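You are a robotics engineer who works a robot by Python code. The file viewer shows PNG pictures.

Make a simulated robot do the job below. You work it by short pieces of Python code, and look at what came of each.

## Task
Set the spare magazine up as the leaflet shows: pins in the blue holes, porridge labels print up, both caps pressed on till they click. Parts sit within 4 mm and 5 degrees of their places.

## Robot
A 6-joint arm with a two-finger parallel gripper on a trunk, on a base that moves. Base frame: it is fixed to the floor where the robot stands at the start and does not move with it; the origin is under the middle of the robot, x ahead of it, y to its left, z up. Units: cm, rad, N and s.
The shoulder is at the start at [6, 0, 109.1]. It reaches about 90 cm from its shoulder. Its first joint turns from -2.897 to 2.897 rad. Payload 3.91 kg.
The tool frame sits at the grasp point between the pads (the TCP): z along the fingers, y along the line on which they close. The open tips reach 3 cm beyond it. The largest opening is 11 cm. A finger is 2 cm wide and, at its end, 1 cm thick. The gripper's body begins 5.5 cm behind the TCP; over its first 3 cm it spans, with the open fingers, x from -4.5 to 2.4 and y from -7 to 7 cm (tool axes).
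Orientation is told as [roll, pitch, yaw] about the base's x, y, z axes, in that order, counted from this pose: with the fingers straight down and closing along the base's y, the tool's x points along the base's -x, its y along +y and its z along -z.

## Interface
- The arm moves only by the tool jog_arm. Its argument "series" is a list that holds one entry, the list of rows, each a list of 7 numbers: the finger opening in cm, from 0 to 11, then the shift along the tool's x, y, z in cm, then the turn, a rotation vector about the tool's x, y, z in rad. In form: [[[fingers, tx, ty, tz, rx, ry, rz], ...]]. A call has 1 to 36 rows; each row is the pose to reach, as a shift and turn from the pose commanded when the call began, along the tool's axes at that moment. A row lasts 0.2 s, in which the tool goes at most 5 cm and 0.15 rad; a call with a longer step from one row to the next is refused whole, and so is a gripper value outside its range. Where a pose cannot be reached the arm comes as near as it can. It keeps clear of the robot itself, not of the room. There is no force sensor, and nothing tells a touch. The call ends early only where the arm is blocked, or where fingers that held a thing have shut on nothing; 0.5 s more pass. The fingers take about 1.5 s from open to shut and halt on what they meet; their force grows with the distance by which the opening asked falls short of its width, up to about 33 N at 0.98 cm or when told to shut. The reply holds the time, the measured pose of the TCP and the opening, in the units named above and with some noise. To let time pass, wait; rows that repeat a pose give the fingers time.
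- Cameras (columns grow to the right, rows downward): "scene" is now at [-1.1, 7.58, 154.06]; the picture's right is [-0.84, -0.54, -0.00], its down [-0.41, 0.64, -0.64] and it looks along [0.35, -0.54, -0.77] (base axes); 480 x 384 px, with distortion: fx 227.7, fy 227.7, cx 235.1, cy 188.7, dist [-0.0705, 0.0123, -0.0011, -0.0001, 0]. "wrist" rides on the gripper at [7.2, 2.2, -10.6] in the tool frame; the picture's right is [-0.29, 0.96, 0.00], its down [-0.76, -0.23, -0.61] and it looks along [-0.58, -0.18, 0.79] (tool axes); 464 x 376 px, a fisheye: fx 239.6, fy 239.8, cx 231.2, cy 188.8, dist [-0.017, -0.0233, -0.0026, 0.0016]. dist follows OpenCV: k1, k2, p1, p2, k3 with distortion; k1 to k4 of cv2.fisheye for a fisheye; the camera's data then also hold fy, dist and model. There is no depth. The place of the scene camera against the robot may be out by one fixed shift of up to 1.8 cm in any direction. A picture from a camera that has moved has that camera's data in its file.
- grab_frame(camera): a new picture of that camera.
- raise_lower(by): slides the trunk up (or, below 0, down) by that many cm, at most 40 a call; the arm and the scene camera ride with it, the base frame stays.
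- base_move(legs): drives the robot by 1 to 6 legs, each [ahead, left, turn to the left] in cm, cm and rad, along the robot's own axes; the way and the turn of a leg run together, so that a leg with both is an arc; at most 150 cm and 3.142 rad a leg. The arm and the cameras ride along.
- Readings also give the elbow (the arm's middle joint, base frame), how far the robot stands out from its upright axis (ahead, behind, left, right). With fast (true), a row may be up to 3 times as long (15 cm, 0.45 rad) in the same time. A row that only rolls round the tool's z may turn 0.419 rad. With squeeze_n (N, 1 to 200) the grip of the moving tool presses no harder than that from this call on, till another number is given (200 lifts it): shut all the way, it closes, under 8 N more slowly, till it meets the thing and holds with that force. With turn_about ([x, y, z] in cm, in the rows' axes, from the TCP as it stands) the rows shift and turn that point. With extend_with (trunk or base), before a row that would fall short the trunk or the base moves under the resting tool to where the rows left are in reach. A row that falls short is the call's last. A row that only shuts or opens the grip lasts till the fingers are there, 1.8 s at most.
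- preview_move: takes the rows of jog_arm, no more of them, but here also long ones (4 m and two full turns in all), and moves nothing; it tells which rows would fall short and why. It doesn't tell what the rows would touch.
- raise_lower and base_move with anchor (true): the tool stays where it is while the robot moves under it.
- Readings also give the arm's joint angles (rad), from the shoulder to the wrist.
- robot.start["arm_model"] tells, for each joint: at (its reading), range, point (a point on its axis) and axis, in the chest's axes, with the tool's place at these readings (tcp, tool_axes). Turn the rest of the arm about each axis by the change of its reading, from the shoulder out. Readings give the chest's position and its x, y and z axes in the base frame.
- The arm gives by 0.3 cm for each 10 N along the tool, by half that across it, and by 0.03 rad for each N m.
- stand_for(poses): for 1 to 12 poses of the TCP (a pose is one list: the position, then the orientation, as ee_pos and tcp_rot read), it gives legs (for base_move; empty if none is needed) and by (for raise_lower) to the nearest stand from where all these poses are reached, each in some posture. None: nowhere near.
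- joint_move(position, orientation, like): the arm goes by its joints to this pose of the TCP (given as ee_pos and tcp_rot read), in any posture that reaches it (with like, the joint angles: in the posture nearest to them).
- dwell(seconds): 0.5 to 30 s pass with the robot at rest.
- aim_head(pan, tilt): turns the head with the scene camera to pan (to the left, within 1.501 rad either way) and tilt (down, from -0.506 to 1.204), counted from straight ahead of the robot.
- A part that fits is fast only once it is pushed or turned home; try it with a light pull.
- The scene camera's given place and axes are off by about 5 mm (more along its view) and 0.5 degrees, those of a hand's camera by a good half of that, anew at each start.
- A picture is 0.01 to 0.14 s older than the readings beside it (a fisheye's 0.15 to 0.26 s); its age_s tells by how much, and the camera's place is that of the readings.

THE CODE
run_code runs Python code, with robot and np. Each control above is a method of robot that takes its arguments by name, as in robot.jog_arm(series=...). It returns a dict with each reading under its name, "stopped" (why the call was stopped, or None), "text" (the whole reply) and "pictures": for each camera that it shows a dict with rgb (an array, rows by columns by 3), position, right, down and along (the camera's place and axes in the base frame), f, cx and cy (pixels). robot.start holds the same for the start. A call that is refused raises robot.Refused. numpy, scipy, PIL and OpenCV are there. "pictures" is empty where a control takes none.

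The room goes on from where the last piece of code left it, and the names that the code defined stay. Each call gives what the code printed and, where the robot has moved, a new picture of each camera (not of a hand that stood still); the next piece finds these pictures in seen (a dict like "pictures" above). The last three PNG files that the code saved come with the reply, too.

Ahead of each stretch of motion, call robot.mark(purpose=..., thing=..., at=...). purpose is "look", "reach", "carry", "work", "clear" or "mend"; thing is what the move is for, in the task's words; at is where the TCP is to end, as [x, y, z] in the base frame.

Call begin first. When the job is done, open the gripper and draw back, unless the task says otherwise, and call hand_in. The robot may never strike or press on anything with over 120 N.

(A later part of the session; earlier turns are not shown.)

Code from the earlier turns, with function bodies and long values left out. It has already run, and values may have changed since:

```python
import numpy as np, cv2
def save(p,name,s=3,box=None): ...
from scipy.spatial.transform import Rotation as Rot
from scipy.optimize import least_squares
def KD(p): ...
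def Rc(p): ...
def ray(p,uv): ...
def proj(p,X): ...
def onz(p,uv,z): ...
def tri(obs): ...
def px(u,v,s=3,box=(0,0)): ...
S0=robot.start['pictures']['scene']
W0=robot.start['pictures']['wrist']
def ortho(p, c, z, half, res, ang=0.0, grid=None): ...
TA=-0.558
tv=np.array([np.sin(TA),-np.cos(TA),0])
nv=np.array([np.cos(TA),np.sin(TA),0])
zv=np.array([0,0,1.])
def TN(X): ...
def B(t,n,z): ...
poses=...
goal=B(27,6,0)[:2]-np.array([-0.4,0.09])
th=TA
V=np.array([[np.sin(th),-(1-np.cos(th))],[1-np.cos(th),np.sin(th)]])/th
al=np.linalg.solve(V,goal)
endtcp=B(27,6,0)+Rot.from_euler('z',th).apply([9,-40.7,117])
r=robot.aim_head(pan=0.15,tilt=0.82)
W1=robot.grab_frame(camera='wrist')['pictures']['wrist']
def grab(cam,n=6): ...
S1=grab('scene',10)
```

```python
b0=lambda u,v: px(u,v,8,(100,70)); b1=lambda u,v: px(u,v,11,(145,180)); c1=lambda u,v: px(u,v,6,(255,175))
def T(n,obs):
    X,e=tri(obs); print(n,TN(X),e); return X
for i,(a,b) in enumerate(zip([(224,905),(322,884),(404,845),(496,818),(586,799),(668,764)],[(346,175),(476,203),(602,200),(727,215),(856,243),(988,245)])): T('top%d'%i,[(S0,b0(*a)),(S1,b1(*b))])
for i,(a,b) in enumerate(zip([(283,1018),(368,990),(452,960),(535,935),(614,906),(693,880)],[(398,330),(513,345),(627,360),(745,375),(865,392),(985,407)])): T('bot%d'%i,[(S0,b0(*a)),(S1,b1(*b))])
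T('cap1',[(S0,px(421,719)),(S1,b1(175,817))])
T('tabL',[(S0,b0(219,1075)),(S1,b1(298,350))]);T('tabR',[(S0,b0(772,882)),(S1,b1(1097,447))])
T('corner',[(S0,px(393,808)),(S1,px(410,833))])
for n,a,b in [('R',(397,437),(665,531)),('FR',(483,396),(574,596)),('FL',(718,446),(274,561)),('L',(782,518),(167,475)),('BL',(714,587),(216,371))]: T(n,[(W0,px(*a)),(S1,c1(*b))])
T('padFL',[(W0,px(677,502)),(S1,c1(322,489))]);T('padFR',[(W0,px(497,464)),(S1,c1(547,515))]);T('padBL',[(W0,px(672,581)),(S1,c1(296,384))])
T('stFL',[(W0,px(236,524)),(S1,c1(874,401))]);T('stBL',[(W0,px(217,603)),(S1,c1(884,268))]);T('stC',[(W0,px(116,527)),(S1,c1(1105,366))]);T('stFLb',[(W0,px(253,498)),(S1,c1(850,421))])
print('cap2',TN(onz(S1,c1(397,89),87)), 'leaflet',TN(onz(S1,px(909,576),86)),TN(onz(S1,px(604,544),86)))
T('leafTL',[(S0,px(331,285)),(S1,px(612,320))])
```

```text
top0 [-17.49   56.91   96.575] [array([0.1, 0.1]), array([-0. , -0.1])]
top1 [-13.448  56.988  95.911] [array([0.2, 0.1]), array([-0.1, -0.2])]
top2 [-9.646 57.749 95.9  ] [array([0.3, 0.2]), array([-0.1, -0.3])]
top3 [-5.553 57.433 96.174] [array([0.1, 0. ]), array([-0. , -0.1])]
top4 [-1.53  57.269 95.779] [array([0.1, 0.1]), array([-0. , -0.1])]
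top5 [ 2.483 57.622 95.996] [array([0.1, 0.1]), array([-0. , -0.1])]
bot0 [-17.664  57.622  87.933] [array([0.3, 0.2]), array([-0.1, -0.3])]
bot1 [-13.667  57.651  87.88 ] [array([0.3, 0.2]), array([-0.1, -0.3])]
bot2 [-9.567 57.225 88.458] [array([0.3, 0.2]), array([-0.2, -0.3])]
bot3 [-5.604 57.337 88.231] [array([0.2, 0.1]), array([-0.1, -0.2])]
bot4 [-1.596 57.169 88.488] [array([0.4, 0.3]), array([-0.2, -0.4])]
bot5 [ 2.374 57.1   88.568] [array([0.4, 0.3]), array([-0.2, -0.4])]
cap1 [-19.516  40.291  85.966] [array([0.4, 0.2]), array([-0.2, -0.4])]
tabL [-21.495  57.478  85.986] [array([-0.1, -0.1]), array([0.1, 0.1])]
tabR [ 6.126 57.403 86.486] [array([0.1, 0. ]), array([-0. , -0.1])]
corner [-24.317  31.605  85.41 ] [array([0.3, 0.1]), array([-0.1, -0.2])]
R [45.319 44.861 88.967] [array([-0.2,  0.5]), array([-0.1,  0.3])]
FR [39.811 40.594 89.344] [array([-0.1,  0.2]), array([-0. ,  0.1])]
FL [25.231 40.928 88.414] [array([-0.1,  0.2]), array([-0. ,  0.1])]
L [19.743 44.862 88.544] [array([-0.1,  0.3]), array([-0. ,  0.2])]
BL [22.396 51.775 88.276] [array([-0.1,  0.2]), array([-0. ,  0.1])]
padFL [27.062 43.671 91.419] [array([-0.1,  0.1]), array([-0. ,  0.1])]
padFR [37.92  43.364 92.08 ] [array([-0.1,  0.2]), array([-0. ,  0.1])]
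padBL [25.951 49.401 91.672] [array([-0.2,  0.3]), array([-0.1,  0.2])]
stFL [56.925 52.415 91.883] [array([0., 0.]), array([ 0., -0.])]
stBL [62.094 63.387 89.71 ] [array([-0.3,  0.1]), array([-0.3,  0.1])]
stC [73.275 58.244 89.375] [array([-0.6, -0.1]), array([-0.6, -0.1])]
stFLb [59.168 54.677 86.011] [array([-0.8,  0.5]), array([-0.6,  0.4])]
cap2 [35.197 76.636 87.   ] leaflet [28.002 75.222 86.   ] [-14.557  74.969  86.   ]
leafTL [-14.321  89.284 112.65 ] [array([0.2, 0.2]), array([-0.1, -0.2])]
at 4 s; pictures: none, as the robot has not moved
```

```python
R0=np.diag([-1.,1,-1])
def RT(rpy): return Rot.from_euler('xyz',rpy).as_matrix()@R0
def pose(r): return np.array(r['ee_pos'],float),RT(r['tcp_rot'])
P,R=pose(robot.start)
CT=dict(W0); CT['position']=R.T@(W0['position']-P)
for k in ['right','down','along']: CT[k]=R.T@W0[k]
print({k:CT[k] for k in ['position','right','down','along']})
P,R=pose(r); print(R.T@(W1['position']-P),R.T@Rc(W1))
def onplane(p,uv,nrm,d0):
    d=ray(p,uv); nrm=np.array(nrm,float); return p['position']+d*(d0-p['position']@nrm)/(d@nrm)
for uv in [(949,369),(985,362),(1035,412),(1062,418),(1120,490),(1180,565),(1105,590)]: print(uv,onplane(CT,px(*uv),[1,0,0],1.0))
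for uv in [(949,369),(958,445),(1052,607),(1105,590)]: print(uv,onplane(CT,px(*uv),[0,1,0],5.5))
for uv in [(457,501),(490,562),(437,738),(350,748)]: print(uv,onplane(CT,px(*uv),[0,1,0],-5.5))
last=r
def plan(pts,yaw=None,grip=None,v=4.0,w=0.12,Rg=None,rotspan=(0,1),gspan=(0,1),rnd=4.0,start=None,nmin=2):
    P,R=start if start is not None else pose(last)
    Q=[P]+[np.array(p,float) for p in pts]
    path=[Q[0]]
    for i in range(1,len(Q)-1):
        a,b,c=Q[i-1],Q[i],Q[i+1]; la=np.linalg.norm(b-a); lc=np.linalg.norm(c-b)
        rr=rnd[i-1] if not np.isscalar(rnd) else rnd
        p0=b+(a-b)/la*min(rr,la*(0.95 if i==1 else .5)); p2=b+(c-b)/lc*min(rr,lc*(0.95 if i==len(Q)-2 else .5))
        path+=[(1-s)**2*p0+2*s*(1-s)*b+s*s*p2 for s in np.linspace(0,1,15)]
    path=np.array(path+[Q[-1]]); L=np.r_[0,np.cumsum(np.linalg.norm(np.diff(path,axis=0),axis=1)+1e-9)]
    if Rg is None: Rg=R if yaw is None else RT([0,0,yaw])
    rv=Rot.from_matrix(R.T@Rg).as_rotvec()
    n=max(nmin,int(np.ceil(max(L[-1]/v,np.linalg.norm(rv)/w/(rotspan[1]-rotspan[0]))/0.75)))
    tt=np.linspace(0,1,401); vel=np.clip(np.minimum(tt,1-tt)/0.25,0,1); cs=np.cumsum(vel); cs/=cs[-1]
    s=np.interp(np.arange(1,n+1)/n,tt,cs); g0=G[0]; g1=g0 if grip is None else grip
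    rows=[]
    for x in s:
        p=np.array([np.interp(x*L[-1],L,path[:,k]) for k in range(3)])
        f=np.clip((x-rotspan[0])/(rotspan[1]-rotspan[0]),0,1); fg=np.clip((x-gspan[0])/(gspan[1]-gspan[0]),0,1)
        rows.append([float(g0+(g1-g0)*fg)]+[float(a) for a in R.T@(p-P)]+[float(a) for a in rv*f])
    return rows
G=[11.0]
def tell(r):
    print('TN',TN(r['ee_pos']),'rot',np.array(r['tcp_rot'])-[0,0,TA],'grip',r['grip_width'],'stop',r['stopped'],'q',r['joint angles'],'trunk',r['trunk travel left (down, up)'],'t',r['time_s'])
def run(rows,**k):
    global last
    last=robot.jog_arm(series=[rows],**k); G[0]=rows[-1][0]; tell(last); return last
def mark(p,t,at): robot.mark(purpose=p,thing=t,at=[float(x) for x in at])
rows=plan([B(52,52,114),B(2.4,57.3,110),B(2.4,57.3,103)],yaw=TA,grip=2.8,rnd=[25,6],v=4.6)
print(len(rows),robot.preview_move(series=[rows])['text'])
```

```text
{'position': array([  7.309,   2.169, -10.679]), 'right': array([-0.291,  0.957, -0.001]), 'down': array([-0.762, -0.232, -0.605]), 'along': array([-0.579, -0.176,  0.796])}
[  7.194   2.296 -10.595] [[-0.29  -0.76  -0.582]
 [ 0.957 -0.232 -0.174]
 [-0.003 -0.607  0.794]]
(949, 369) [1.    5.692 2.612]
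(985, 362) [1.    6.494 2.578]
(1035, 412) [1.    6.571 0.134]
(1062, 418) [ 1.     6.938 -0.268]
(1120, 490) [ 1.     6.858 -2.633]
(1180, 565) [ 1.     6.873 -4.485]
(1105, 590) [ 1.     5.642 -4.534]
(949, 369) [1.344 5.5   1.888]
(958, 445) [-0.421  5.5    1.946]
(1052, 607) [-0.511  5.5   -3.106]
(1105, 590) [ 1.258  5.5   -4.785]
(457, 501) [ 0.879 -5.5    2.884]
(490, 562) [-0.929 -5.5    2.85 ]
(437, 738) [-1.113 -5.5   -2.487]
(350, 748) [ 0.835 -5.5   -4.313]
27 every row is in reach
at 4 s; pictures: scene, wrist
```

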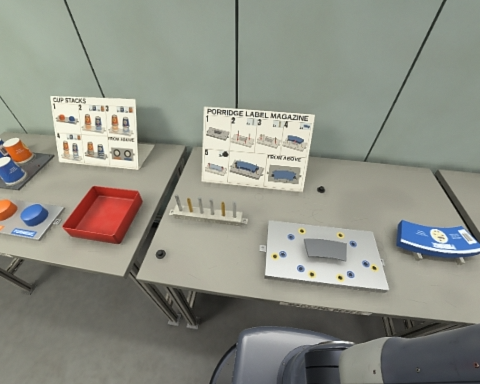

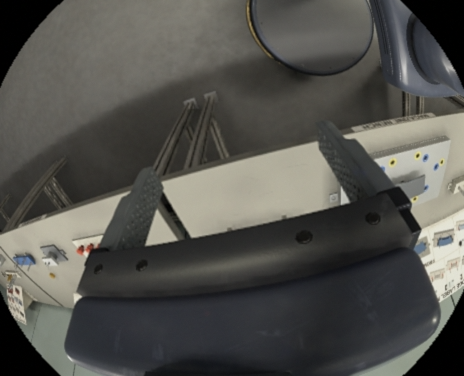

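```python
mark('reach','first steel pin',B(2.4,57.3,103))
run(rows)
VW={}
def snap(name,n=4,s=3):
    p=grab('wrist',n); p['read']=last; p['P'],p['R']=pose(last); VW[name]=p
    save(p,'w.png',s); return p
p=snap('h5'); print(p['spread'],p['R'].T@(p['position']-p['P']),last['pictures'].keys())
```

```text
TN [  2.271  57.364 103.2  ] rot [ 0.003  0.001 -0.001] grip 2.82 stop None q [-0.494, 0.693, 0.0, 1.257, 0.007, 1.192, 0.49] trunk [-53.1, 5.9] t 10.3
[0. 0. 0.] [  7.254   2.071 -10.627] dict_keys([])
at 10 s; pictures: scene, wrist, w.png
```

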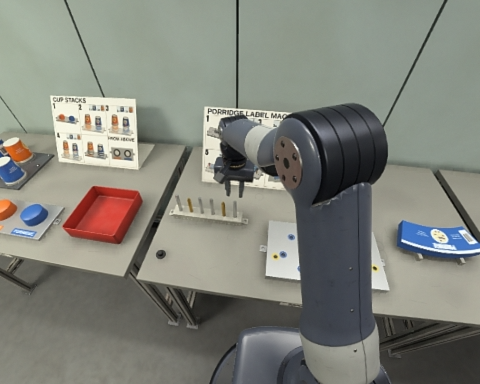

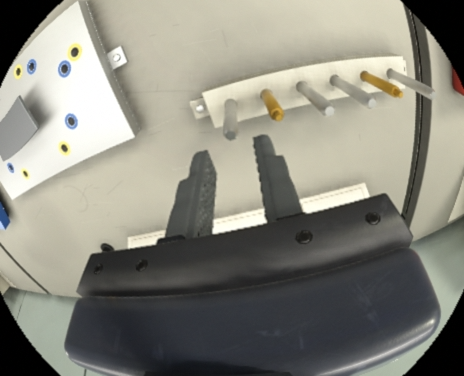

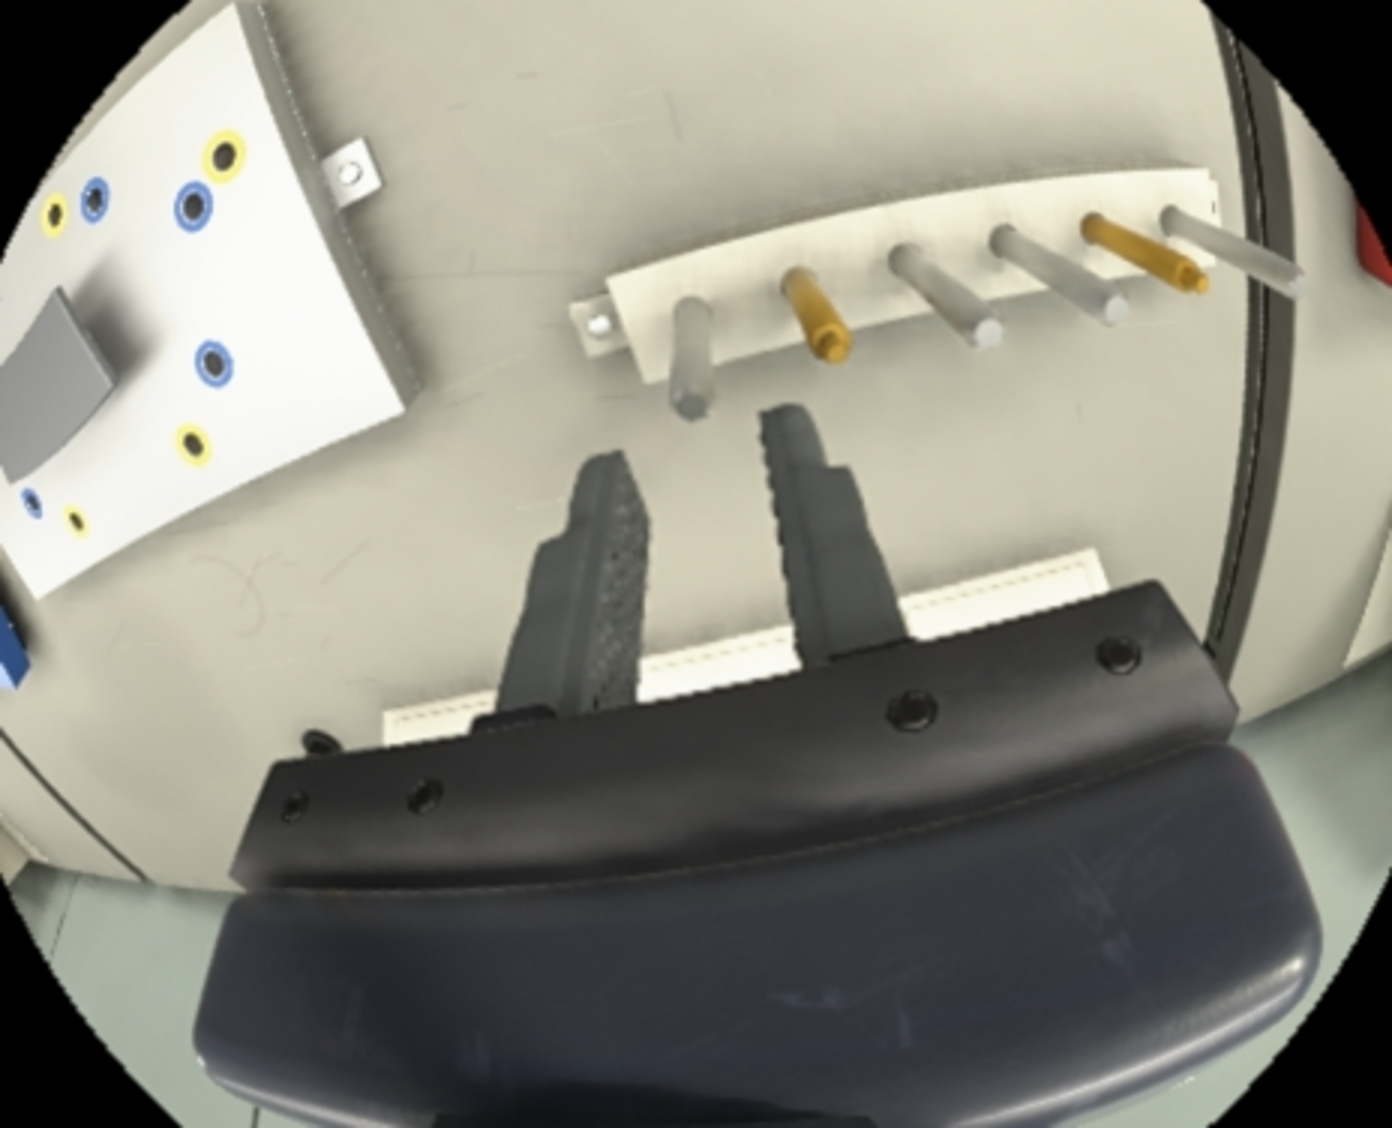

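```python
p=VW['h5']
save(p,'a.png',10,(180,70,310,190))
save(p,'b.png',9,(280,45,445,130))
save(W0,'c.png',6,(110,110,370,210))
```

```text
at 10 s; pictures: a.png, b.png, c.png
```

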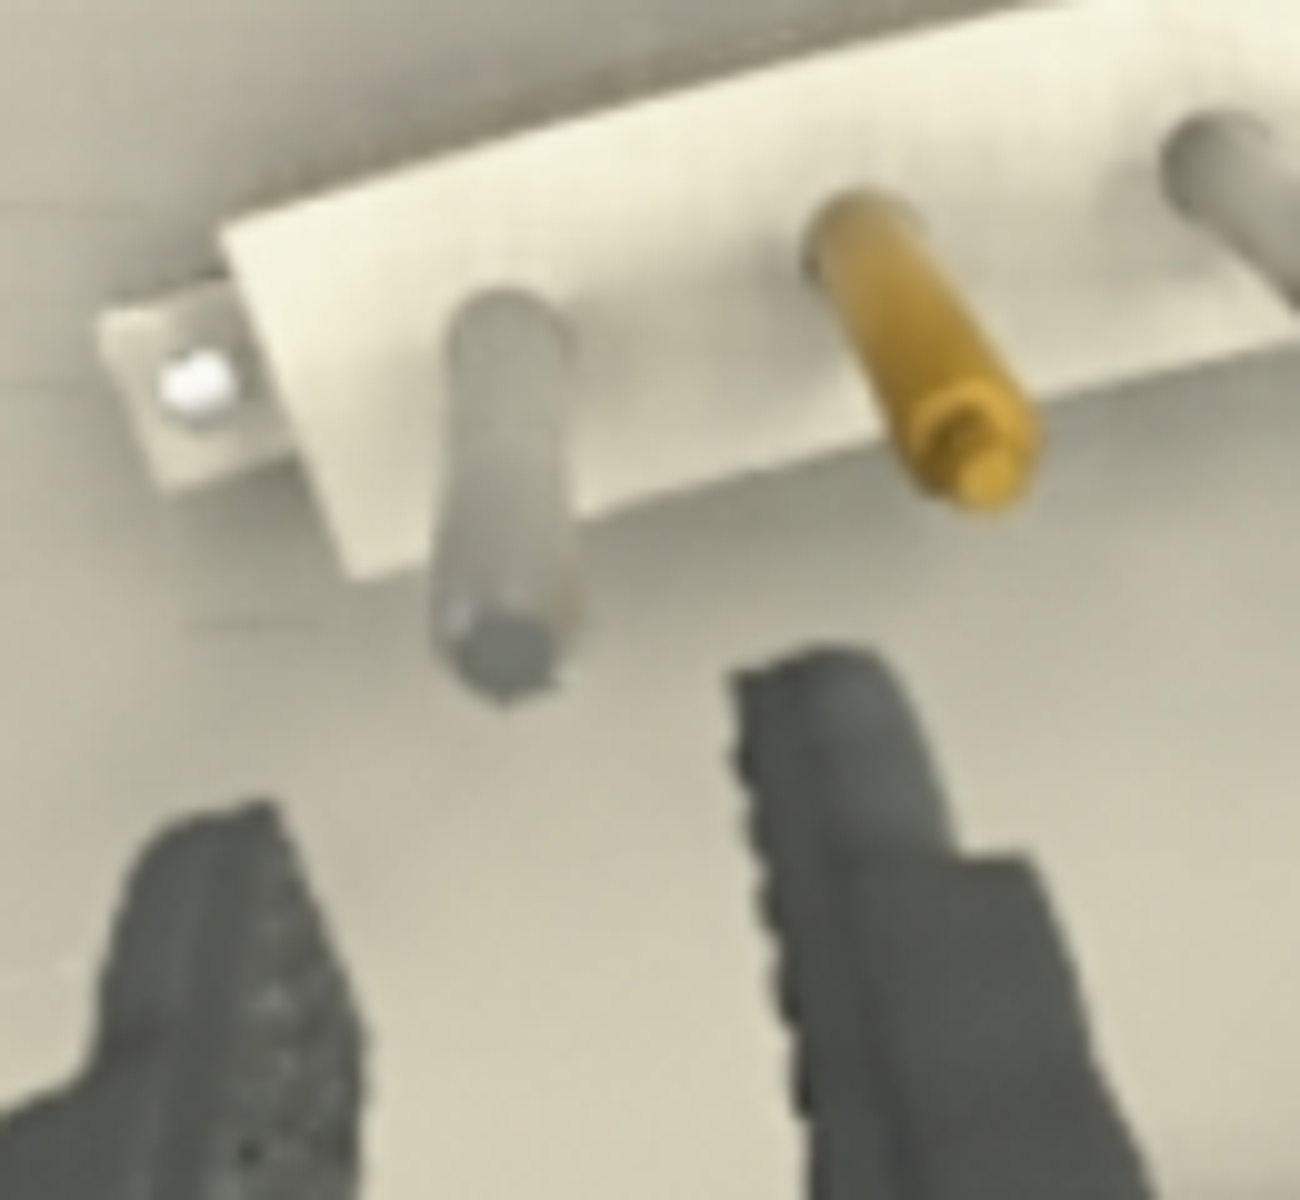

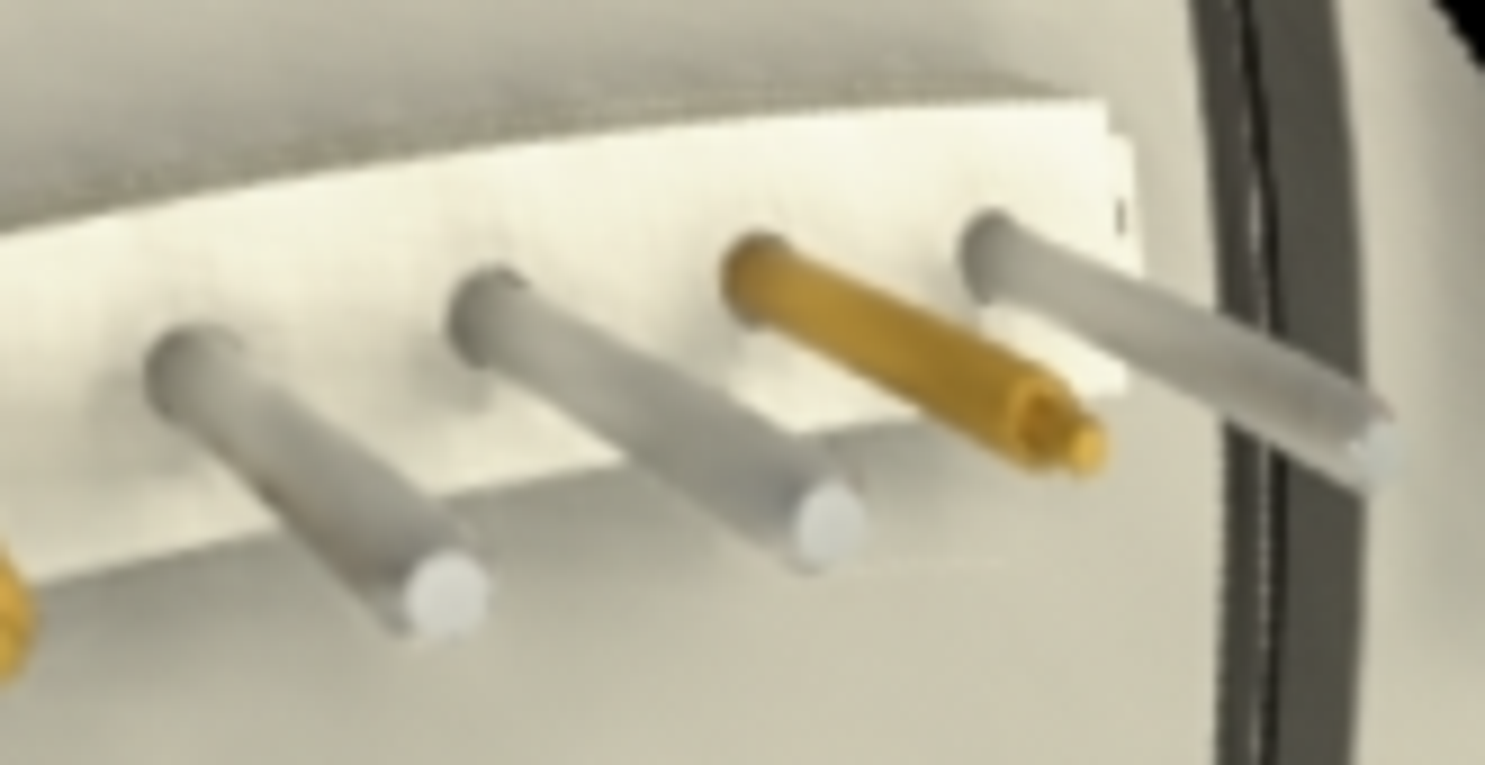

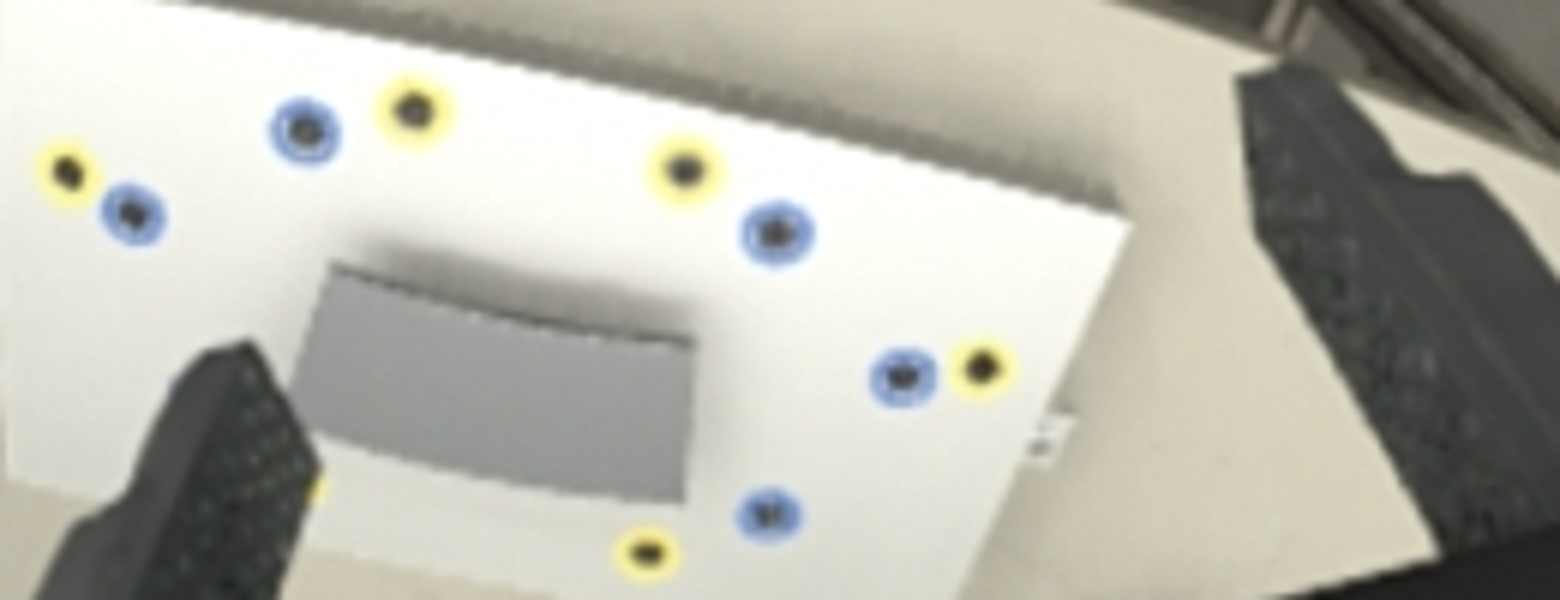

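```python
HN={'R':(45.4,44.9),'FR':(39.9,40.9),'FL':(25.2,40.9),'L':(19.7,44.9),'BL':(22.4,51.7),'BR':(42.7,51.7)}
for n,uv in dict(yL=(120,488),yR=(716,556),yFL=(342,597),yFR=(512,615),yBL=(282,335),yBR=(513,361)).items(): HN[n]=tuple(TN(onz(S1,c1(*uv),88.5))[:2])
ZP=88.5
def findring(p,tn,z,blue,show=None):
    c=B(tn[0],tn[1],z); res=0.03
    uv=proj(p,c)
    if not(6<uv[0]<p['rgb'].shape[1]-6 and 6<uv[1]<p['rgb'].shape[0]-6): return None
    for it in range(3):
        im,inv=ortho(p,c,z,1.8,res,TA); f=im.astype(float)
        s=(f[...,2]-f[...,0]) if blue else (f[...,0]+f[...,1])/2-f[...,2]
        yy,xx=np.mgrid[:s.shape[0],:s.shape[1]]; rr=np.hypot(xx-60,yy-60)*res
        m=(s>45)&(rr<(1.8 if it==0 else 1.35))
        if m.sum()<600: return None
        hull=cv2.convexHull(np.c_[xx[m],yy[m]].astype(np.int32)); M=cv2.moments(hull); c=inv(M['m10']/M['m00'],M['m01']/M['m00'])
    # refine on outer edge
    im,inv=ortho(p,c,z,1.8,res,TA); ch=im[...,0 if blue else 2].astype(np.float32)
    a=np.linspace(0,2*np.pi,48,endpoint=False); rs=np.arange(0.8,1.3,0.01)
    prof=cv2.remap(cv2.GaussianBlur(ch,(0,0),1.5),(60+np.outer(np.cos(a),rs)/res).astype(np.float32),(60+np.outer(np.sin(a),rs)/res).astype(np.float32),cv2.INTER_LINEAR)
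    g=np.gradient(prof,axis=1); g=np.clip(g-0.5*g.max(1,keepdims=True),0,None)+1e-9; re=(g*rs).sum(1)/g.sum(1)
    ok=prof[:,-1]>0.8*np.percentile(prof[:,-1],80)
    if ok.sum()<26: return None
    q=least_squares(lambda x:(x[0]*np.cos(a)+x[1]*np.sin(a)+x[2]-re)[ok],[0,0,1.],loss='soft_l1',f_scale=0.02)
    if np.median(np.abs(q.fun))>0.035 or not 0.9<q.x[2]<1.2: return None
    c=inv(60+q.x[0]/res,60+q.x[1]/res)
    return proj(p,c),TN(c),q.x[2],np.median(np.abs(q.fun))
W0['P'],W0['R']=pose(robot.start); W1['P'],W1['R']=pose(r); VW['W0']=W0; VW['W1']=W1
for n,p in list(VW.items())+[('S1',S1)]:
    p['obs']={}
    for h,tn in HN.items():
        o=findring(p,tn,ZP,h[0]!='y')
        if o: p['obs'][h]=o[0]; print(n,h,*o)
```

```text
h5 FL [31.008 66.227] [25.405 40.825 88.5  ] 1.1442020758657305 0.010016532056788874
h5 L [63.864 68.459] [19.838 44.908 88.5  ] 1.1358730690246917 0.00840299068907091
h5 BL [ 70.697 120.991] [22.49  51.717 88.5  ] 1.1320449298927702 0.007368222290571436
h5 BR [ 10.084 167.453] [43.235 51.779 88.5  ] 1.09790839347233 0.025856246838660613
h5 yL [73.954 51.813] [17.446 43.837 88.5  ] 1.1567043925201836 0.007451462454922231
h5 yBL [ 63.749 148.07 ] [26.276 54.588 88.5  ] 1.1395368908063044 0.009204617411605942
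W0 R [131.677 145.432] [45.501 45.068 88.5  ] 1.1318866305652817 0.009592669155105371
W0 FR [160.396 131.66 ] [40.024 40.976 88.5  ] 1.1174454345455311 0.012507109288331097
W0 FL [239.091 148.557] [25.215 40.879 88.5  ] 1.1190205635630506 0.01327922471832077
W0 L [260.154 172.664] [19.737 44.898 88.5  ] 1.1386935786649812 0.01722191865655942
W0 BL [237.786 195.513] [22.403 51.578 88.5  ] 1.0850927833552528 0.02419481629575404
W0 yR [120.748 138.847] [47.915 44.085 88.5  ] 1.1081582365528144 0.025192265586630236
W0 yFL [223.807 138.325] [28.44  39.584 88.5  ] 1.1071618593617454 0.020761341167467418
W0 yFR [178.475 128.383] [36.797 39.607 88.5  ] 1.127985880211255 0.02124745723860666
W1 FL [425.137 157.196] [25.031 40.989 88.5  ] 1.023183072736531 0.024421753969345372
W1 L [435.592 166.474] [19.573 45.116 88.5  ] 1.027890357570825 0.020366514392050394
S1 FL [300.173 268.06 ] [25.193 40.934 88.5  ] 1.114729635411525 0.027038279844339264
at 10 s; pictures: none, as the robot has not moved
```

```python
a5=lambda u,v: px(u,v,10,(180,70)); b5=lambda u,v: px(u,v,9,(280,45)); c0=lambda u,v: px(u,v,6,(110,110))
# nominal mount
rN=np.array([-0.2922,0.9564,0.]); aN=np.mean([v['R'].T@v['along'] for v in VW.values()],0); aN-=rN*(aN@rN); aN/=np.linalg.norm(aN); rN/=np.linalg.norm(rN)
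MN=np.array([rN,np.cross(aN,rN),aN]).T; cN=np.array([7.23,2.19,-10.63]); print(MN)
def toolpose(p):
    Rw=Rot.from_matrix(Rc(p)).as_matrix()@MN.T; return p['position']-Rw@cN,Rw
def camat(P,R,x):
    q=dict(W0); M=R@Rot.from_rotvec(x[3:6]).as_matrix()@MN; q['position']=P+R@(cN+x[:3]); q['right'],q['down'],q['along']=M.T; return q
def cam(p,x=None):
    q=camat(*toolpose(p),XC if x is None else x); q['rgb']=p['rgb']; return q
XC=np.zeros(6)
p=VW['h5']
p['obs'].update({'k5':a5(507,346),'k4':a5(864,246),'k3':b5(196,374),'k2':b5(493,316),'k1':b5(761,278),'k0':b5(993,256),'rFR':a5(218,233),'rBR':a5(353,584),'rFL':b5(1105,100)})
tops={5:a5(507,657),4:a5(988,482),3:b5(447,596),2:b5(829,521),1:b5(1087,446),0:b5(1377,452)}
for k,uv in p['obs'].items(): print(k,TN(onz(p,uv,88.5)))
for k,uv in tops.items(): print(k,TN(onz(p,uv,96.1)))
FO=[(c0(1236,76),1,5.5),(c0(1253,236),-1,5.5),(c0(250,338),1,-5.5),(c0(322,468),-1,-5.5),(a5(729,672),1,1.4),(a5(272,799),1,-1.4),(a5(366,1040),-1,-1.4)]
ct=camat(np.zeros(3),np.eye(3),XC)
for uv,s,y in FO: print(y,onz(ct,uv,2.85))
for v in VW.values(): P,R=toolpose(v); print(TN(P-v['P']),Rot.from_matrix(v['R'].T@R).as_rotvec())
```

```text
[[-0.292 -0.761 -0.579]
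 [ 0.956 -0.232 -0.177]
 [ 0.    -0.606  0.796]]
FL [25.406 40.823 88.5  ]
L [19.837 44.907 88.5  ]
BL [22.489 51.716 88.5  ]
BR [43.239 51.777 88.5  ]
yL [17.445 43.835 88.5  ]
yBL [26.276 54.587 88.5  ]
k5 [ 2.432 57.462 88.5  ]
k4 [-1.596 57.405 88.5  ]
k3 [-5.638 57.396 88.5  ]
k2 [-9.67  57.349 88.5  ]
k1 [-13.722  57.343  88.5  ]
k0 [-17.773  57.352  88.5  ]
rFR [ 4.992 55.262 88.5  ]
rBR [ 4.936 59.671 88.5  ]
rFL [-20.316  55.106  88.5  ]
5 [ 2.543 57.789 96.1  ]
4 [-1.55  57.367 96.1  ]
3 [-5.869 57.736 96.1  ]
2 [-10.079  57.687  96.1  ]
1 [-13.514  57.28   96.1  ]
0 [-18.415  57.689  96.1  ]
5.5 [0.848 5.72  2.85 ]
5.5 [-1.101  5.676  2.85 ]
-5.5 [ 0.908 -5.482  2.85 ]
-5.5 [-1.038 -5.487  2.85 ]
1.4 [0.891 1.624 2.85 ]
-1.4 [ 0.876 -1.377  2.85 ]
-1.4 [-1.048 -1.403  2.85 ]
[ 0.074 -0.024 -0.013] [-0.003  0.    -0.003]
[ 0.046 -0.071  0.042] [-0.001  0.001 -0.002]
[-0.15   0.073 -0.019] [-0.003 -0.003 -0.002]
at 10 s; pictures: none, as the robot has not moved
```

```python
def bundle(verbose=True,sp=0.03,sr=0.001):
    global XC,HP,ZP,RK,PC
    vs=[(n,v) for n,v in VW.items() if v.get('obs')]; hs=list(HN)
    x0=np.r_[np.zeros(6),88.5,2.4,57.4,0,88.5,4.0,1.0,2.9,0.1,np.array([HN[h] for h in hs]).ravel(),np.zeros(6*len(vs))]
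    o=15+2*len(hs); ct0=(np.zeros(3),np.eye(3)); tp=[toolpose(v) for n,v in vs]
    def pts(x):
        D={h:B(x[15+2*i],x[16+2*i],x[6]) for i,h in enumerate(hs)}
        for k in range(6): D['k%d'%k]=B(x[7]+(k-5)*x[11],x[8]+(k-5)*4*x[9],x[10])
        return D
    def f(x,rep=False):
        D=pts(x); e=[x[:3]/0.25,x[3:6]/0.005,[(x[11]-4)/0.005,(x[13]-2.95)/0.15,(x[12]-1)/0.1,x[14]/0.2]]
        ct=camat(*ct0,x[:6])
        for uv,s,y in FO: e.append((proj(ct,[s*x[12],y+np.sign(y)*x[14],x[13]])-uv)/0.6)
        for i,(n,v) in enumerate(vs):
            d=x[o+6*i:o+6*i+6]; P,R=tp[i]; q=camat(P+d[:3],Rot.from_rotvec(d[3:]).as_matrix()@R,x[:6])
            ks=[k for k in v['obs'] if k in D]; ee=proj(q,np.array([D[k] for k in ks]))-np.array([v['obs'][k] for k in ks])
            e+=[ee.ravel()/0.25,d[:3]/sp,d[3:]/sr]
            if rep:
                v['d']=d
                if verbose: print(n,len(ks),'rms %.2f'%np.sqrt((ee**2).mean()),TN(d[:3]),TN(d[3:])*1000)
        return np.concatenate(e)
    q=least_squares(f,x0,loss='soft_l1',f_scale=2); x=q.x; f(x,True); sd=np.sqrt(np.diag(np.linalg.pinv(q.jac.T@q.jac)))
    XC=x[:6]; HP=pts(x); ZP=x[6]
    print('cam',x[:3],x[3:6]*1000,'sd',sd[:3],sd[3:6]*1000); print('rest',x[6:15],sd[6:15])
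    if verbose:
        for k,v in HP.items(): print(k,TN(v))
bundle()
q=cam(VW['h5'])
for k,uv in tops.items():
    d=ray(q,uv); print(k,TN(onz(q,uv,96.1)-HP['k%d'%k]),TN(onz(q,uv,96.6)-HP['k%d'%k]))
```

```text
h5 12 rms 0.08 [ 0.002 -0.001 -0.002] [ 0.033  0.011 -0.045]
W0 8 rms 0.05 [-0.004 -0.002  0.002] [0.043 0.176 0.079]
W1 2 rms 0.11 [ 0.003  0.003 -0.001] [ 0.072 -0.128 -0.185]
code13:23: RuntimeWarning: invalid value encountered in sqrt
  q=least_squares(f,x0,loss='soft_l1',f_scale=2); x=q.x; f(x,True); sd=np.sqrt(np.diag(np.linalg.pinv(q.jac.T@q.jac)))
cam [ 0.171 -0.088  0.091] [ 2.028 -5.028 -1.483] sd [0.071 0.035 0.149] [1.779 3.352 1.366]
rest [88.627  2.547 57.336  0.008 88.666  4.     0.976  2.917  0.102] [0.163 0.044 0.079 0.003 0.165 0.005 0.019 0.133 0.03 ]
R [45.549 45.137 88.627]
FR [40.09  41.039 88.627]
FL [25.326 40.901 88.627]
L [19.833 44.94  88.627]
BL [22.482 51.681 88.627]
BR [43.161 51.786 88.627]
yL [17.446 43.869 88.627]
yR [47.954 44.155 88.627]
yFL [28.543 39.635 88.627]
yFR [36.875 39.667 88.627]
yBL [26.26  54.554 88.627]
yBR [37.854 54.692 88.627]
k0 [-17.453  57.182  88.666]
k1 [-13.453  57.213  88.666]
k2 [-9.453 57.244 88.666]
k3 [-5.453 57.274 88.666]
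k4 [-1.453 57.305 88.666]
k5 [ 2.547 57.336 88.666]
5 [0.102 0.353 7.434] [0.036 0.134 7.934]
4 [ 0.022 -0.047  7.434] [ 0.072 -0.254  7.934]
3 [-0.281  0.342  7.434] [-0.11   0.125  7.934]
2 [-0.471  0.314  7.434] [-0.181  0.099  7.934]
1 [ 0.117 -0.068  7.434] [ 0.503 -0.272  7.934]
0 [-0.755  0.359  7.434] [-0.23   0.144  7.934]
at 10 s; pictures: none, as the robot has not moved
```

```python
def now():
    p=robot.grab_frame(camera='wrist')['pictures']['wrist']; return toolpose(p)
def addgrip(rows,g): return rows+[[float(g)]+rows[-1][1:]]
def snap(name,n=4,s=3,rings=True,skip=()):
    p=grab('wrist',n); p['read']=last; p['P'],p['R']=pose(last); VW[name]=p; p['obs']={}
    P,R=toolpose(p); print('campose',TN(P),TN(Rot.from_matrix(R@RT([0,0,TA]).T).as_rotvec()))
    if rings:
        q=cam(p)
        for h in HN:
            if h in FILLED or h in skip: continue
            o=findring(q,TN(HP[h]),ZP,h[0]!='y')
            if o and o[3]<0.025 and np.linalg.norm(o[1]-TN(HP[h]))<0.35: p['obs'][h]=o[0]
        print('rings',list(p['obs']))
    save(p,'w.png',s); return p
FILLED=set()
ZG=96.3
g=HP['k5'].copy(); g[2]=ZG
mark('reach','first steel pin',g)
run(addgrip(plan([g],yaw=TA,v=2.0,start=now()),0))
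p=snap('g5')
```

```text
TN [ 2.452 57.206 96.37 ] rot [ 0.    -0.002  0.001] grip 1.1 stop None q [-0.492, 0.791, 0.0, 1.323, 0.0, 1.03, 0.492] trunk [-53.1, 5.9] t 12.4
campose [ 2.504 57.48  96.252] [0.002 0.    0.001]
rings []
at 12 s; pictures: scene, wrist, w.png
```

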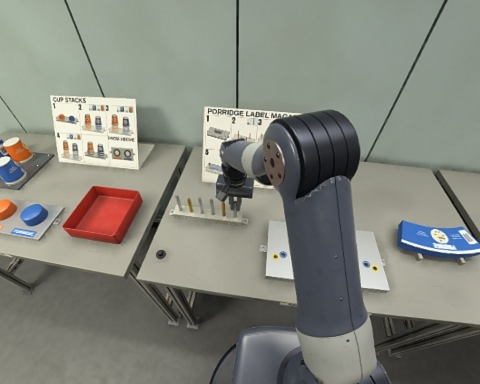

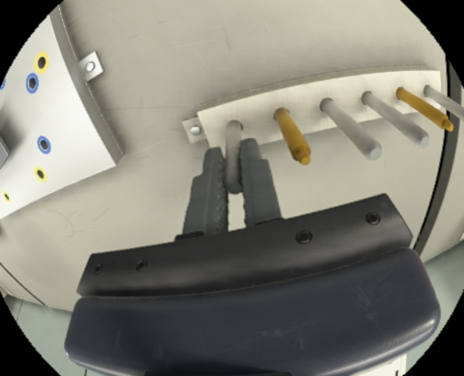

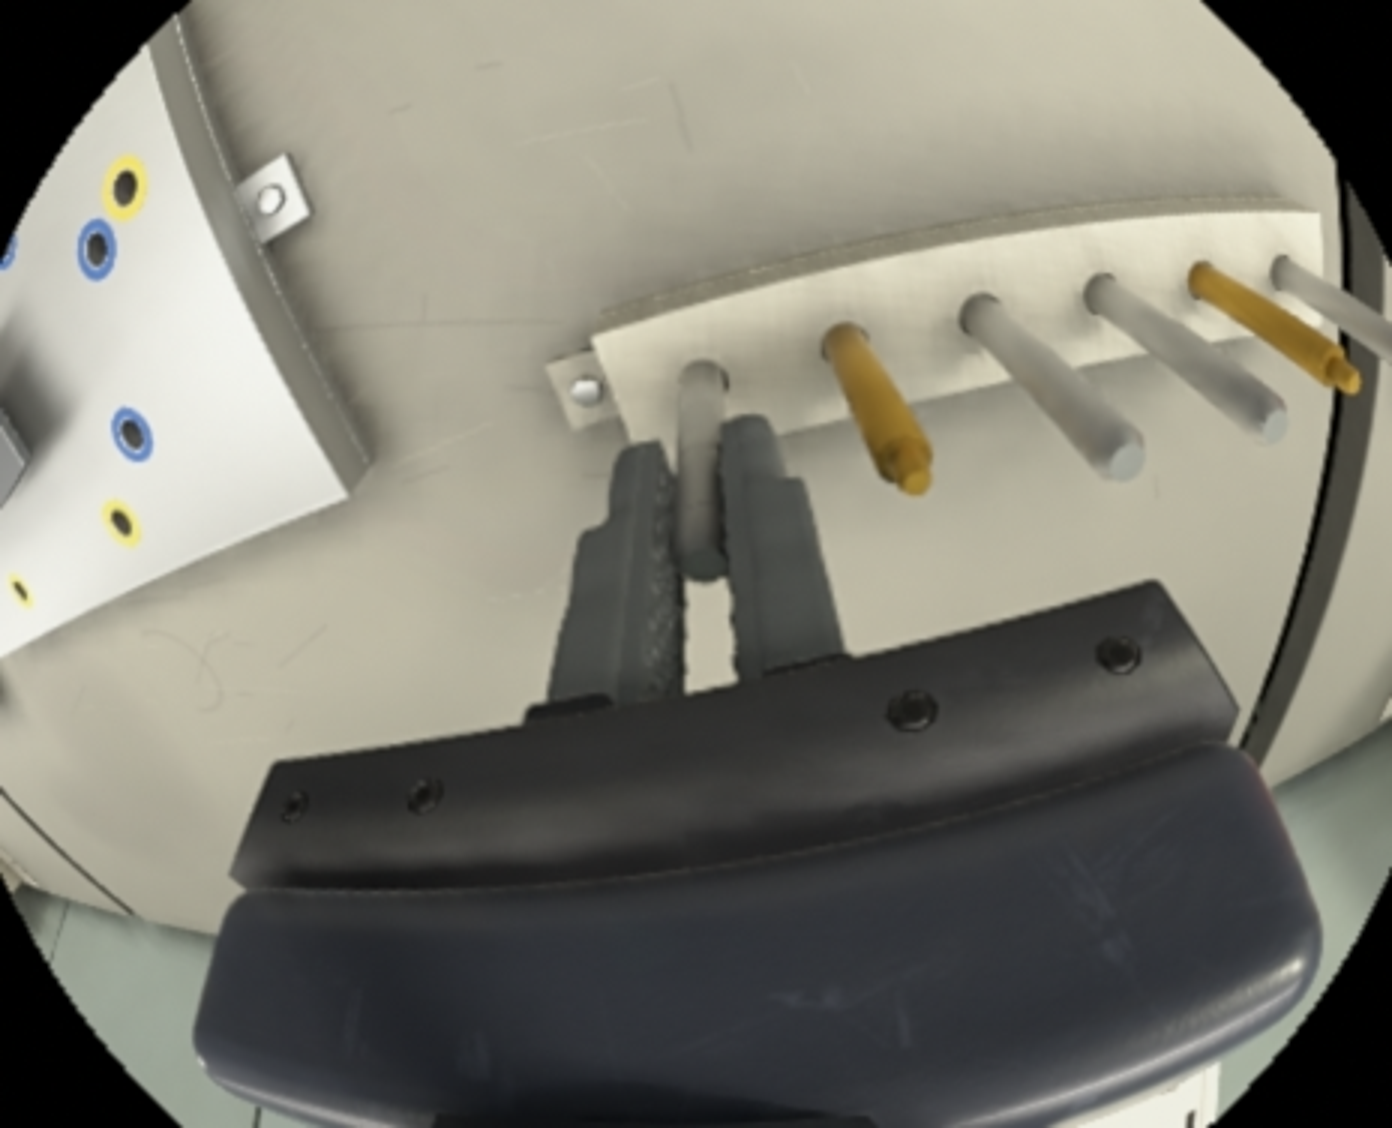

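```python
def findrack(p,c,r0=0.75):
    res=0.02; c=np.array(c,float)
    d=TN(p['position']-c); a0=np.arctan2(-d[1],d[0])
    for it in range(3):
        im,inv=ortho(p,c,c[2],1.4,res,TA); ch=im[...,2].astype(np.float32)
        a=a0+np.linspace(-1.75,1.75,36); rs=np.arange(0.45,1.1,0.01)
        prof=cv2.remap(cv2.GaussianBlur(ch,(0,0),1.5),(70+np.outer(np.cos(a),rs)/res).astype(np.float32),(70+np.outer(np.sin(a),rs)/res).astype(np.float32),cv2.INTER_LINEAR)
        g=np.gradient(prof,axis=1); g=np.clip(g-0.6*g.max(1,keepdims=True),0,None)+1e-9; re=(g*rs).sum(1)/g.sum(1)
        q=least_squares(lambda x:(x[0]*np.cos(a)+x[1]*np.sin(a)+x[2]-re),[0,0,r0],loss='soft_l1',f_scale=0.02)
        c=inv(70+q.x[0]/res,70+q.x[1]/res)
    return proj(p,c),TN(c),q.x[2],np.median(np.abs(q.fun))
q=cam(VW['g5'])
for h in ['L','BL','yL','yBL','yBR']: print(h,findring(q,TN(HP[h]),ZP,h[0]!='y'),TN(HP[h]))
for n in ['h5','g5']:
    for k in range(6): print(n,k,*findrack(cam(VW[n]),HP['k%d'%k]))
save(ortho(q,B(10,52,0),ZP,(20,12),0.03,TA)[0],'a.png',1)
```

```text
L (array([31.52 , 82.824]), array([19.463, 45.162, 88.627]), np.float64(1.1300143556591367), np.float64(0.008257922136873264)) [19.833 44.94  88.627]
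BL (array([ 43.395, 144.61 ]), array([22.099, 51.844, 88.627]), np.float64(1.129724799203224), np.float64(0.012105703982326244)) [22.482 51.681 88.627]
yL (array([40.841, 62.345]), array([17.118, 44.108, 88.627]), np.float64(1.1428791802360512), np.float64(0.01371752275771776)) [17.446 43.869 88.627]
yBL (array([ 39.816, 174.218]), array([25.862, 54.671, 88.627]), np.float64(1.1251853343797293), np.float64(0.015273590791336278)) [26.26  54.554 88.627]
yBR None [37.854 54.692 88.627]
h5 0 [390.252  73.292] [-17.519  57.249  88.666] 0.7068524833929863 0.011182503263135468
h5 1 [364.383  75.807] [-13.489  57.256  88.666] 0.6760152084726466 0.006479136033884725
h5 2 [334.729  80.125] [-9.488 57.282 88.666] 0.6978933880098008 0.006799987829587406
h5 3 [301.823  86.506] [-5.501 57.331 88.666] 0.7190269036931713 0.00847898619056231
h5 4 [265.91   94.588] [-1.434 57.34  88.666] 0.68926025556046 0.011431807847088749
h5 5 [230.422 104.602] [ 2.54  57.413 88.666] 0.7288273053494173 0.020865690227359512
g5 0 [427.022  90.594] [-17.448  57.385  88.666] 0.682616398789087 0.011005539731893887
g5 1 [400.484  93.196] [-13.481  57.403  88.666] 0.6688578055984391 0.007620274628186041
g5 2 [367.18  97.79] [-9.522 57.417 88.666] 0.6883474977450672 0.005259086248796896
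g5 3 [326.914 105.077] [-5.548 57.439 88.666] 0.698968357464593 0.004824515518404571
g5 4 [281.555 115.182] [-1.581 57.469 88.666] 0.6995651878193182 0.004910682098938468
g5 5 [234.042 127.271] [ 2.41  57.47  88.666] 0.6949736144900291 0.006902049527459653
at 12 s; pictures: a.png
```

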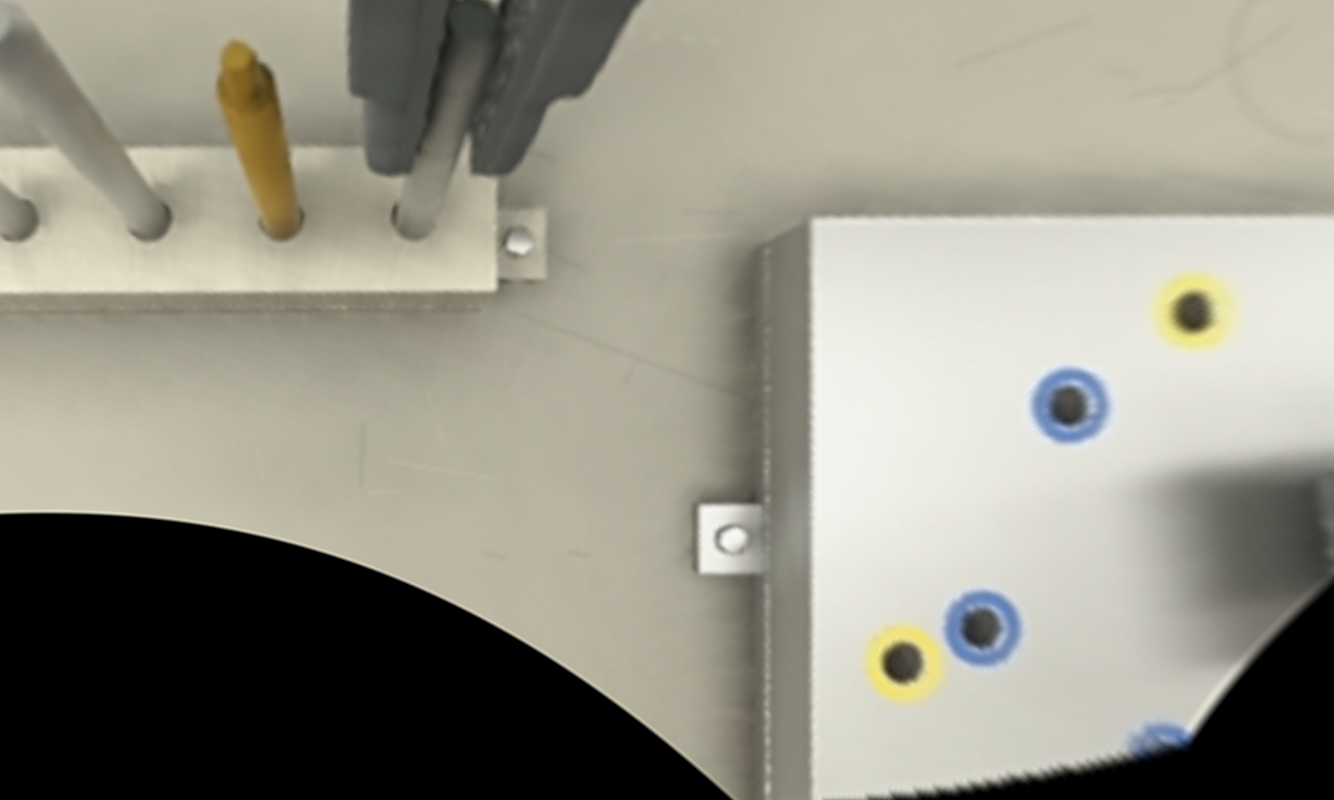

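```python
print(seen['wrist']['position'],VW['g5']['position'],robot.grab_frame(camera='wrist')['pictures']['wrist']['position'])
def campose(p):
    Rw=Rot.from_matrix(Rc(p)).as_matrix()@MN.T; return p['position']-Rw@cN,Rw
def toolpose(p):
    P,R=campose(p); return (P+p['P'])/2,Rot.from_matrix([R,p['R']]).mean().as_matrix()
def fitpose(p):
    P,R=toolpose(p); d=p.get('d',np.zeros(6)); return P+d[:3],Rot.from_rotvec(d[3:]).as_matrix()@R
def cam(p,x=None):
    q=camat(*fitpose(p),XC if x is None else x); q['rgb']=p['rgb']; return q
def show(PR,n=''): print(n,TN(PR[0]),TN(Rot.from_matrix(PR[1]@RT([0,0,TA]).T).as_rotvec()))
def detect(p,skip=(),rack=()):
    q=cam(p); p['obs']={}
    for h in HN:
        if h in FILLED or h in skip: continue
        o=findring(q,TN(HP[h]),ZP,h[0]!='y')
        if o and o[3]<0.025 and np.linalg.norm(o[1]-TN(HP[h]))<0.7: p['obs'][h]=o[0]
    for k in rack:
        o=findrack(q,HP['k%d'%k])
        if o[3]<0.022 and 0.64<o[2]<0.75: p['obs']['k%d'%k]=o[0]
    print('seen',list(p['obs']))
for n in ['h5','g5']: detect(VW[n],rack=range(6))
bundle(sp=0.055,sr=0.0015)
for n in ['h5','g5']: show(campose(VW[n]),'cam');show(pose(VW[n]['read']),'read');show(fitpose(VW[n]),'fit')
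for n,(a,b) in dict(t4=(tops[4],(914,481)),t3=(tops[3],(1125,460)),t2=(tops[2],(1273,424)),t1=(tops[1],(1353,382))).items(): T(n,[(cam(VW['h5']),a),(cam(VW['g5']),px(*b))])
T('tab',[(cam(VW['h5']),a5(97,316)),(cam(VW['g5']),px(545,364))])
T('platefoot',[(cam(VW['h5']),px(421,388)),(cam(VW['g5']),px(371,460))])
save(VW['g5'],'a.png',12,(195,105,275,205))
```

```text
[ 42.44 -26.87 106.87] [ 42.44 -26.87 106.87] [ 42.44 -26.87 106.87]
seen ['FL', 'L', 'BL', 'BR', 'yL', 'yBL', 'k0', 'k1', 'k2', 'k3', 'k4', 'k5']
seen ['L', 'BL', 'yL', 'yBL', 'k0', 'k1', 'k2', 'k3', 'k4', 'k5']
h5 12 rms 0.12 [-0.044  0.013 -0.07 ] [0.457 0.827 0.127]
W0 8 rms 0.06 [-0.009 -0.012  0.004] [-0.035  0.24   0.139]
W1 2 rms 0.11 [0.007 0.009 0.   ] [ 0.179 -0.166 -0.317]
g5 10 rms 0.06 [ 0.047 -0.01   0.063] [-0.267 -0.544 -0.175]
cam [ 0.166 -0.134  0.077] [-0.647 -4.064 -2.724] sd [0.069 0.037 0.149] [1.98  3.061 1.603]
rest [88.507  2.432 57.367  0.006 88.696  4.     0.977  2.924  0.104] [0.165 0.049 0.078 0.002 0.164 0.005 0.019 0.132 0.03 ]
R [45.489 45.152 88.507]
FR [40.03  41.055 88.507]
FL [25.237 40.919 88.507]
L [19.735 44.962 88.507]
BL [22.382 51.719 88.507]
BR [43.005 51.808 88.507]
yL [17.361 43.889 88.507]
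yR [47.898 44.17  88.507]
yFL [28.463 39.653 88.507]
yFR [36.811 39.683 88.507]
yBL [26.162 54.586 88.507]
yBR [40.176 51.833 88.507]
k0 [-17.571  57.248  88.696]
k1 [-13.57   57.272  88.696]
k2 [-9.57  57.295 88.696]
k3 [-5.569 57.319 88.696]
k4 [-1.569 57.343 88.696]
k5 [ 2.432 57.367 88.696]
cam [  2.345  57.34  103.187] [-0.001  0.006  0.002]
read [  2.271  57.364 103.2  ] [-0.001  0.003 -0.001]
fit [  2.263  57.365 103.124] [-0.001  0.005  0.   ]
cam [ 2.504 57.48  96.252] [0.002 0.    0.001]
read [ 2.452 57.206 96.37 ] [0.002 0.    0.001]
fit [ 2.525 57.332 96.374] [ 0.002 -0.     0.001]
t4 [-1.555 57.404 95.74 ] [array([ 0.1, -0. ]), array([-0.1,  0.1])]
t3 [-5.594 57.353 96.714] [array([-0.,  0.]), array([ 0., -0.])]
t2 [-9.615 57.31  96.726] [array([-0.1,  0.2]), array([ 0.1, -0.3])]
t1 [-13.514  57.225  95.952] [array([-0. ,  0.1]), array([ 0.1, -0.1])]
tab [ 7.003 56.077 86.743] [array([0., 0.]), array([-0., -0.])]
platefoot [14.829 57.484 85.788] [array([-0., -0.]), array([0., 0.])]
at 12 s; pictures: a.png
```

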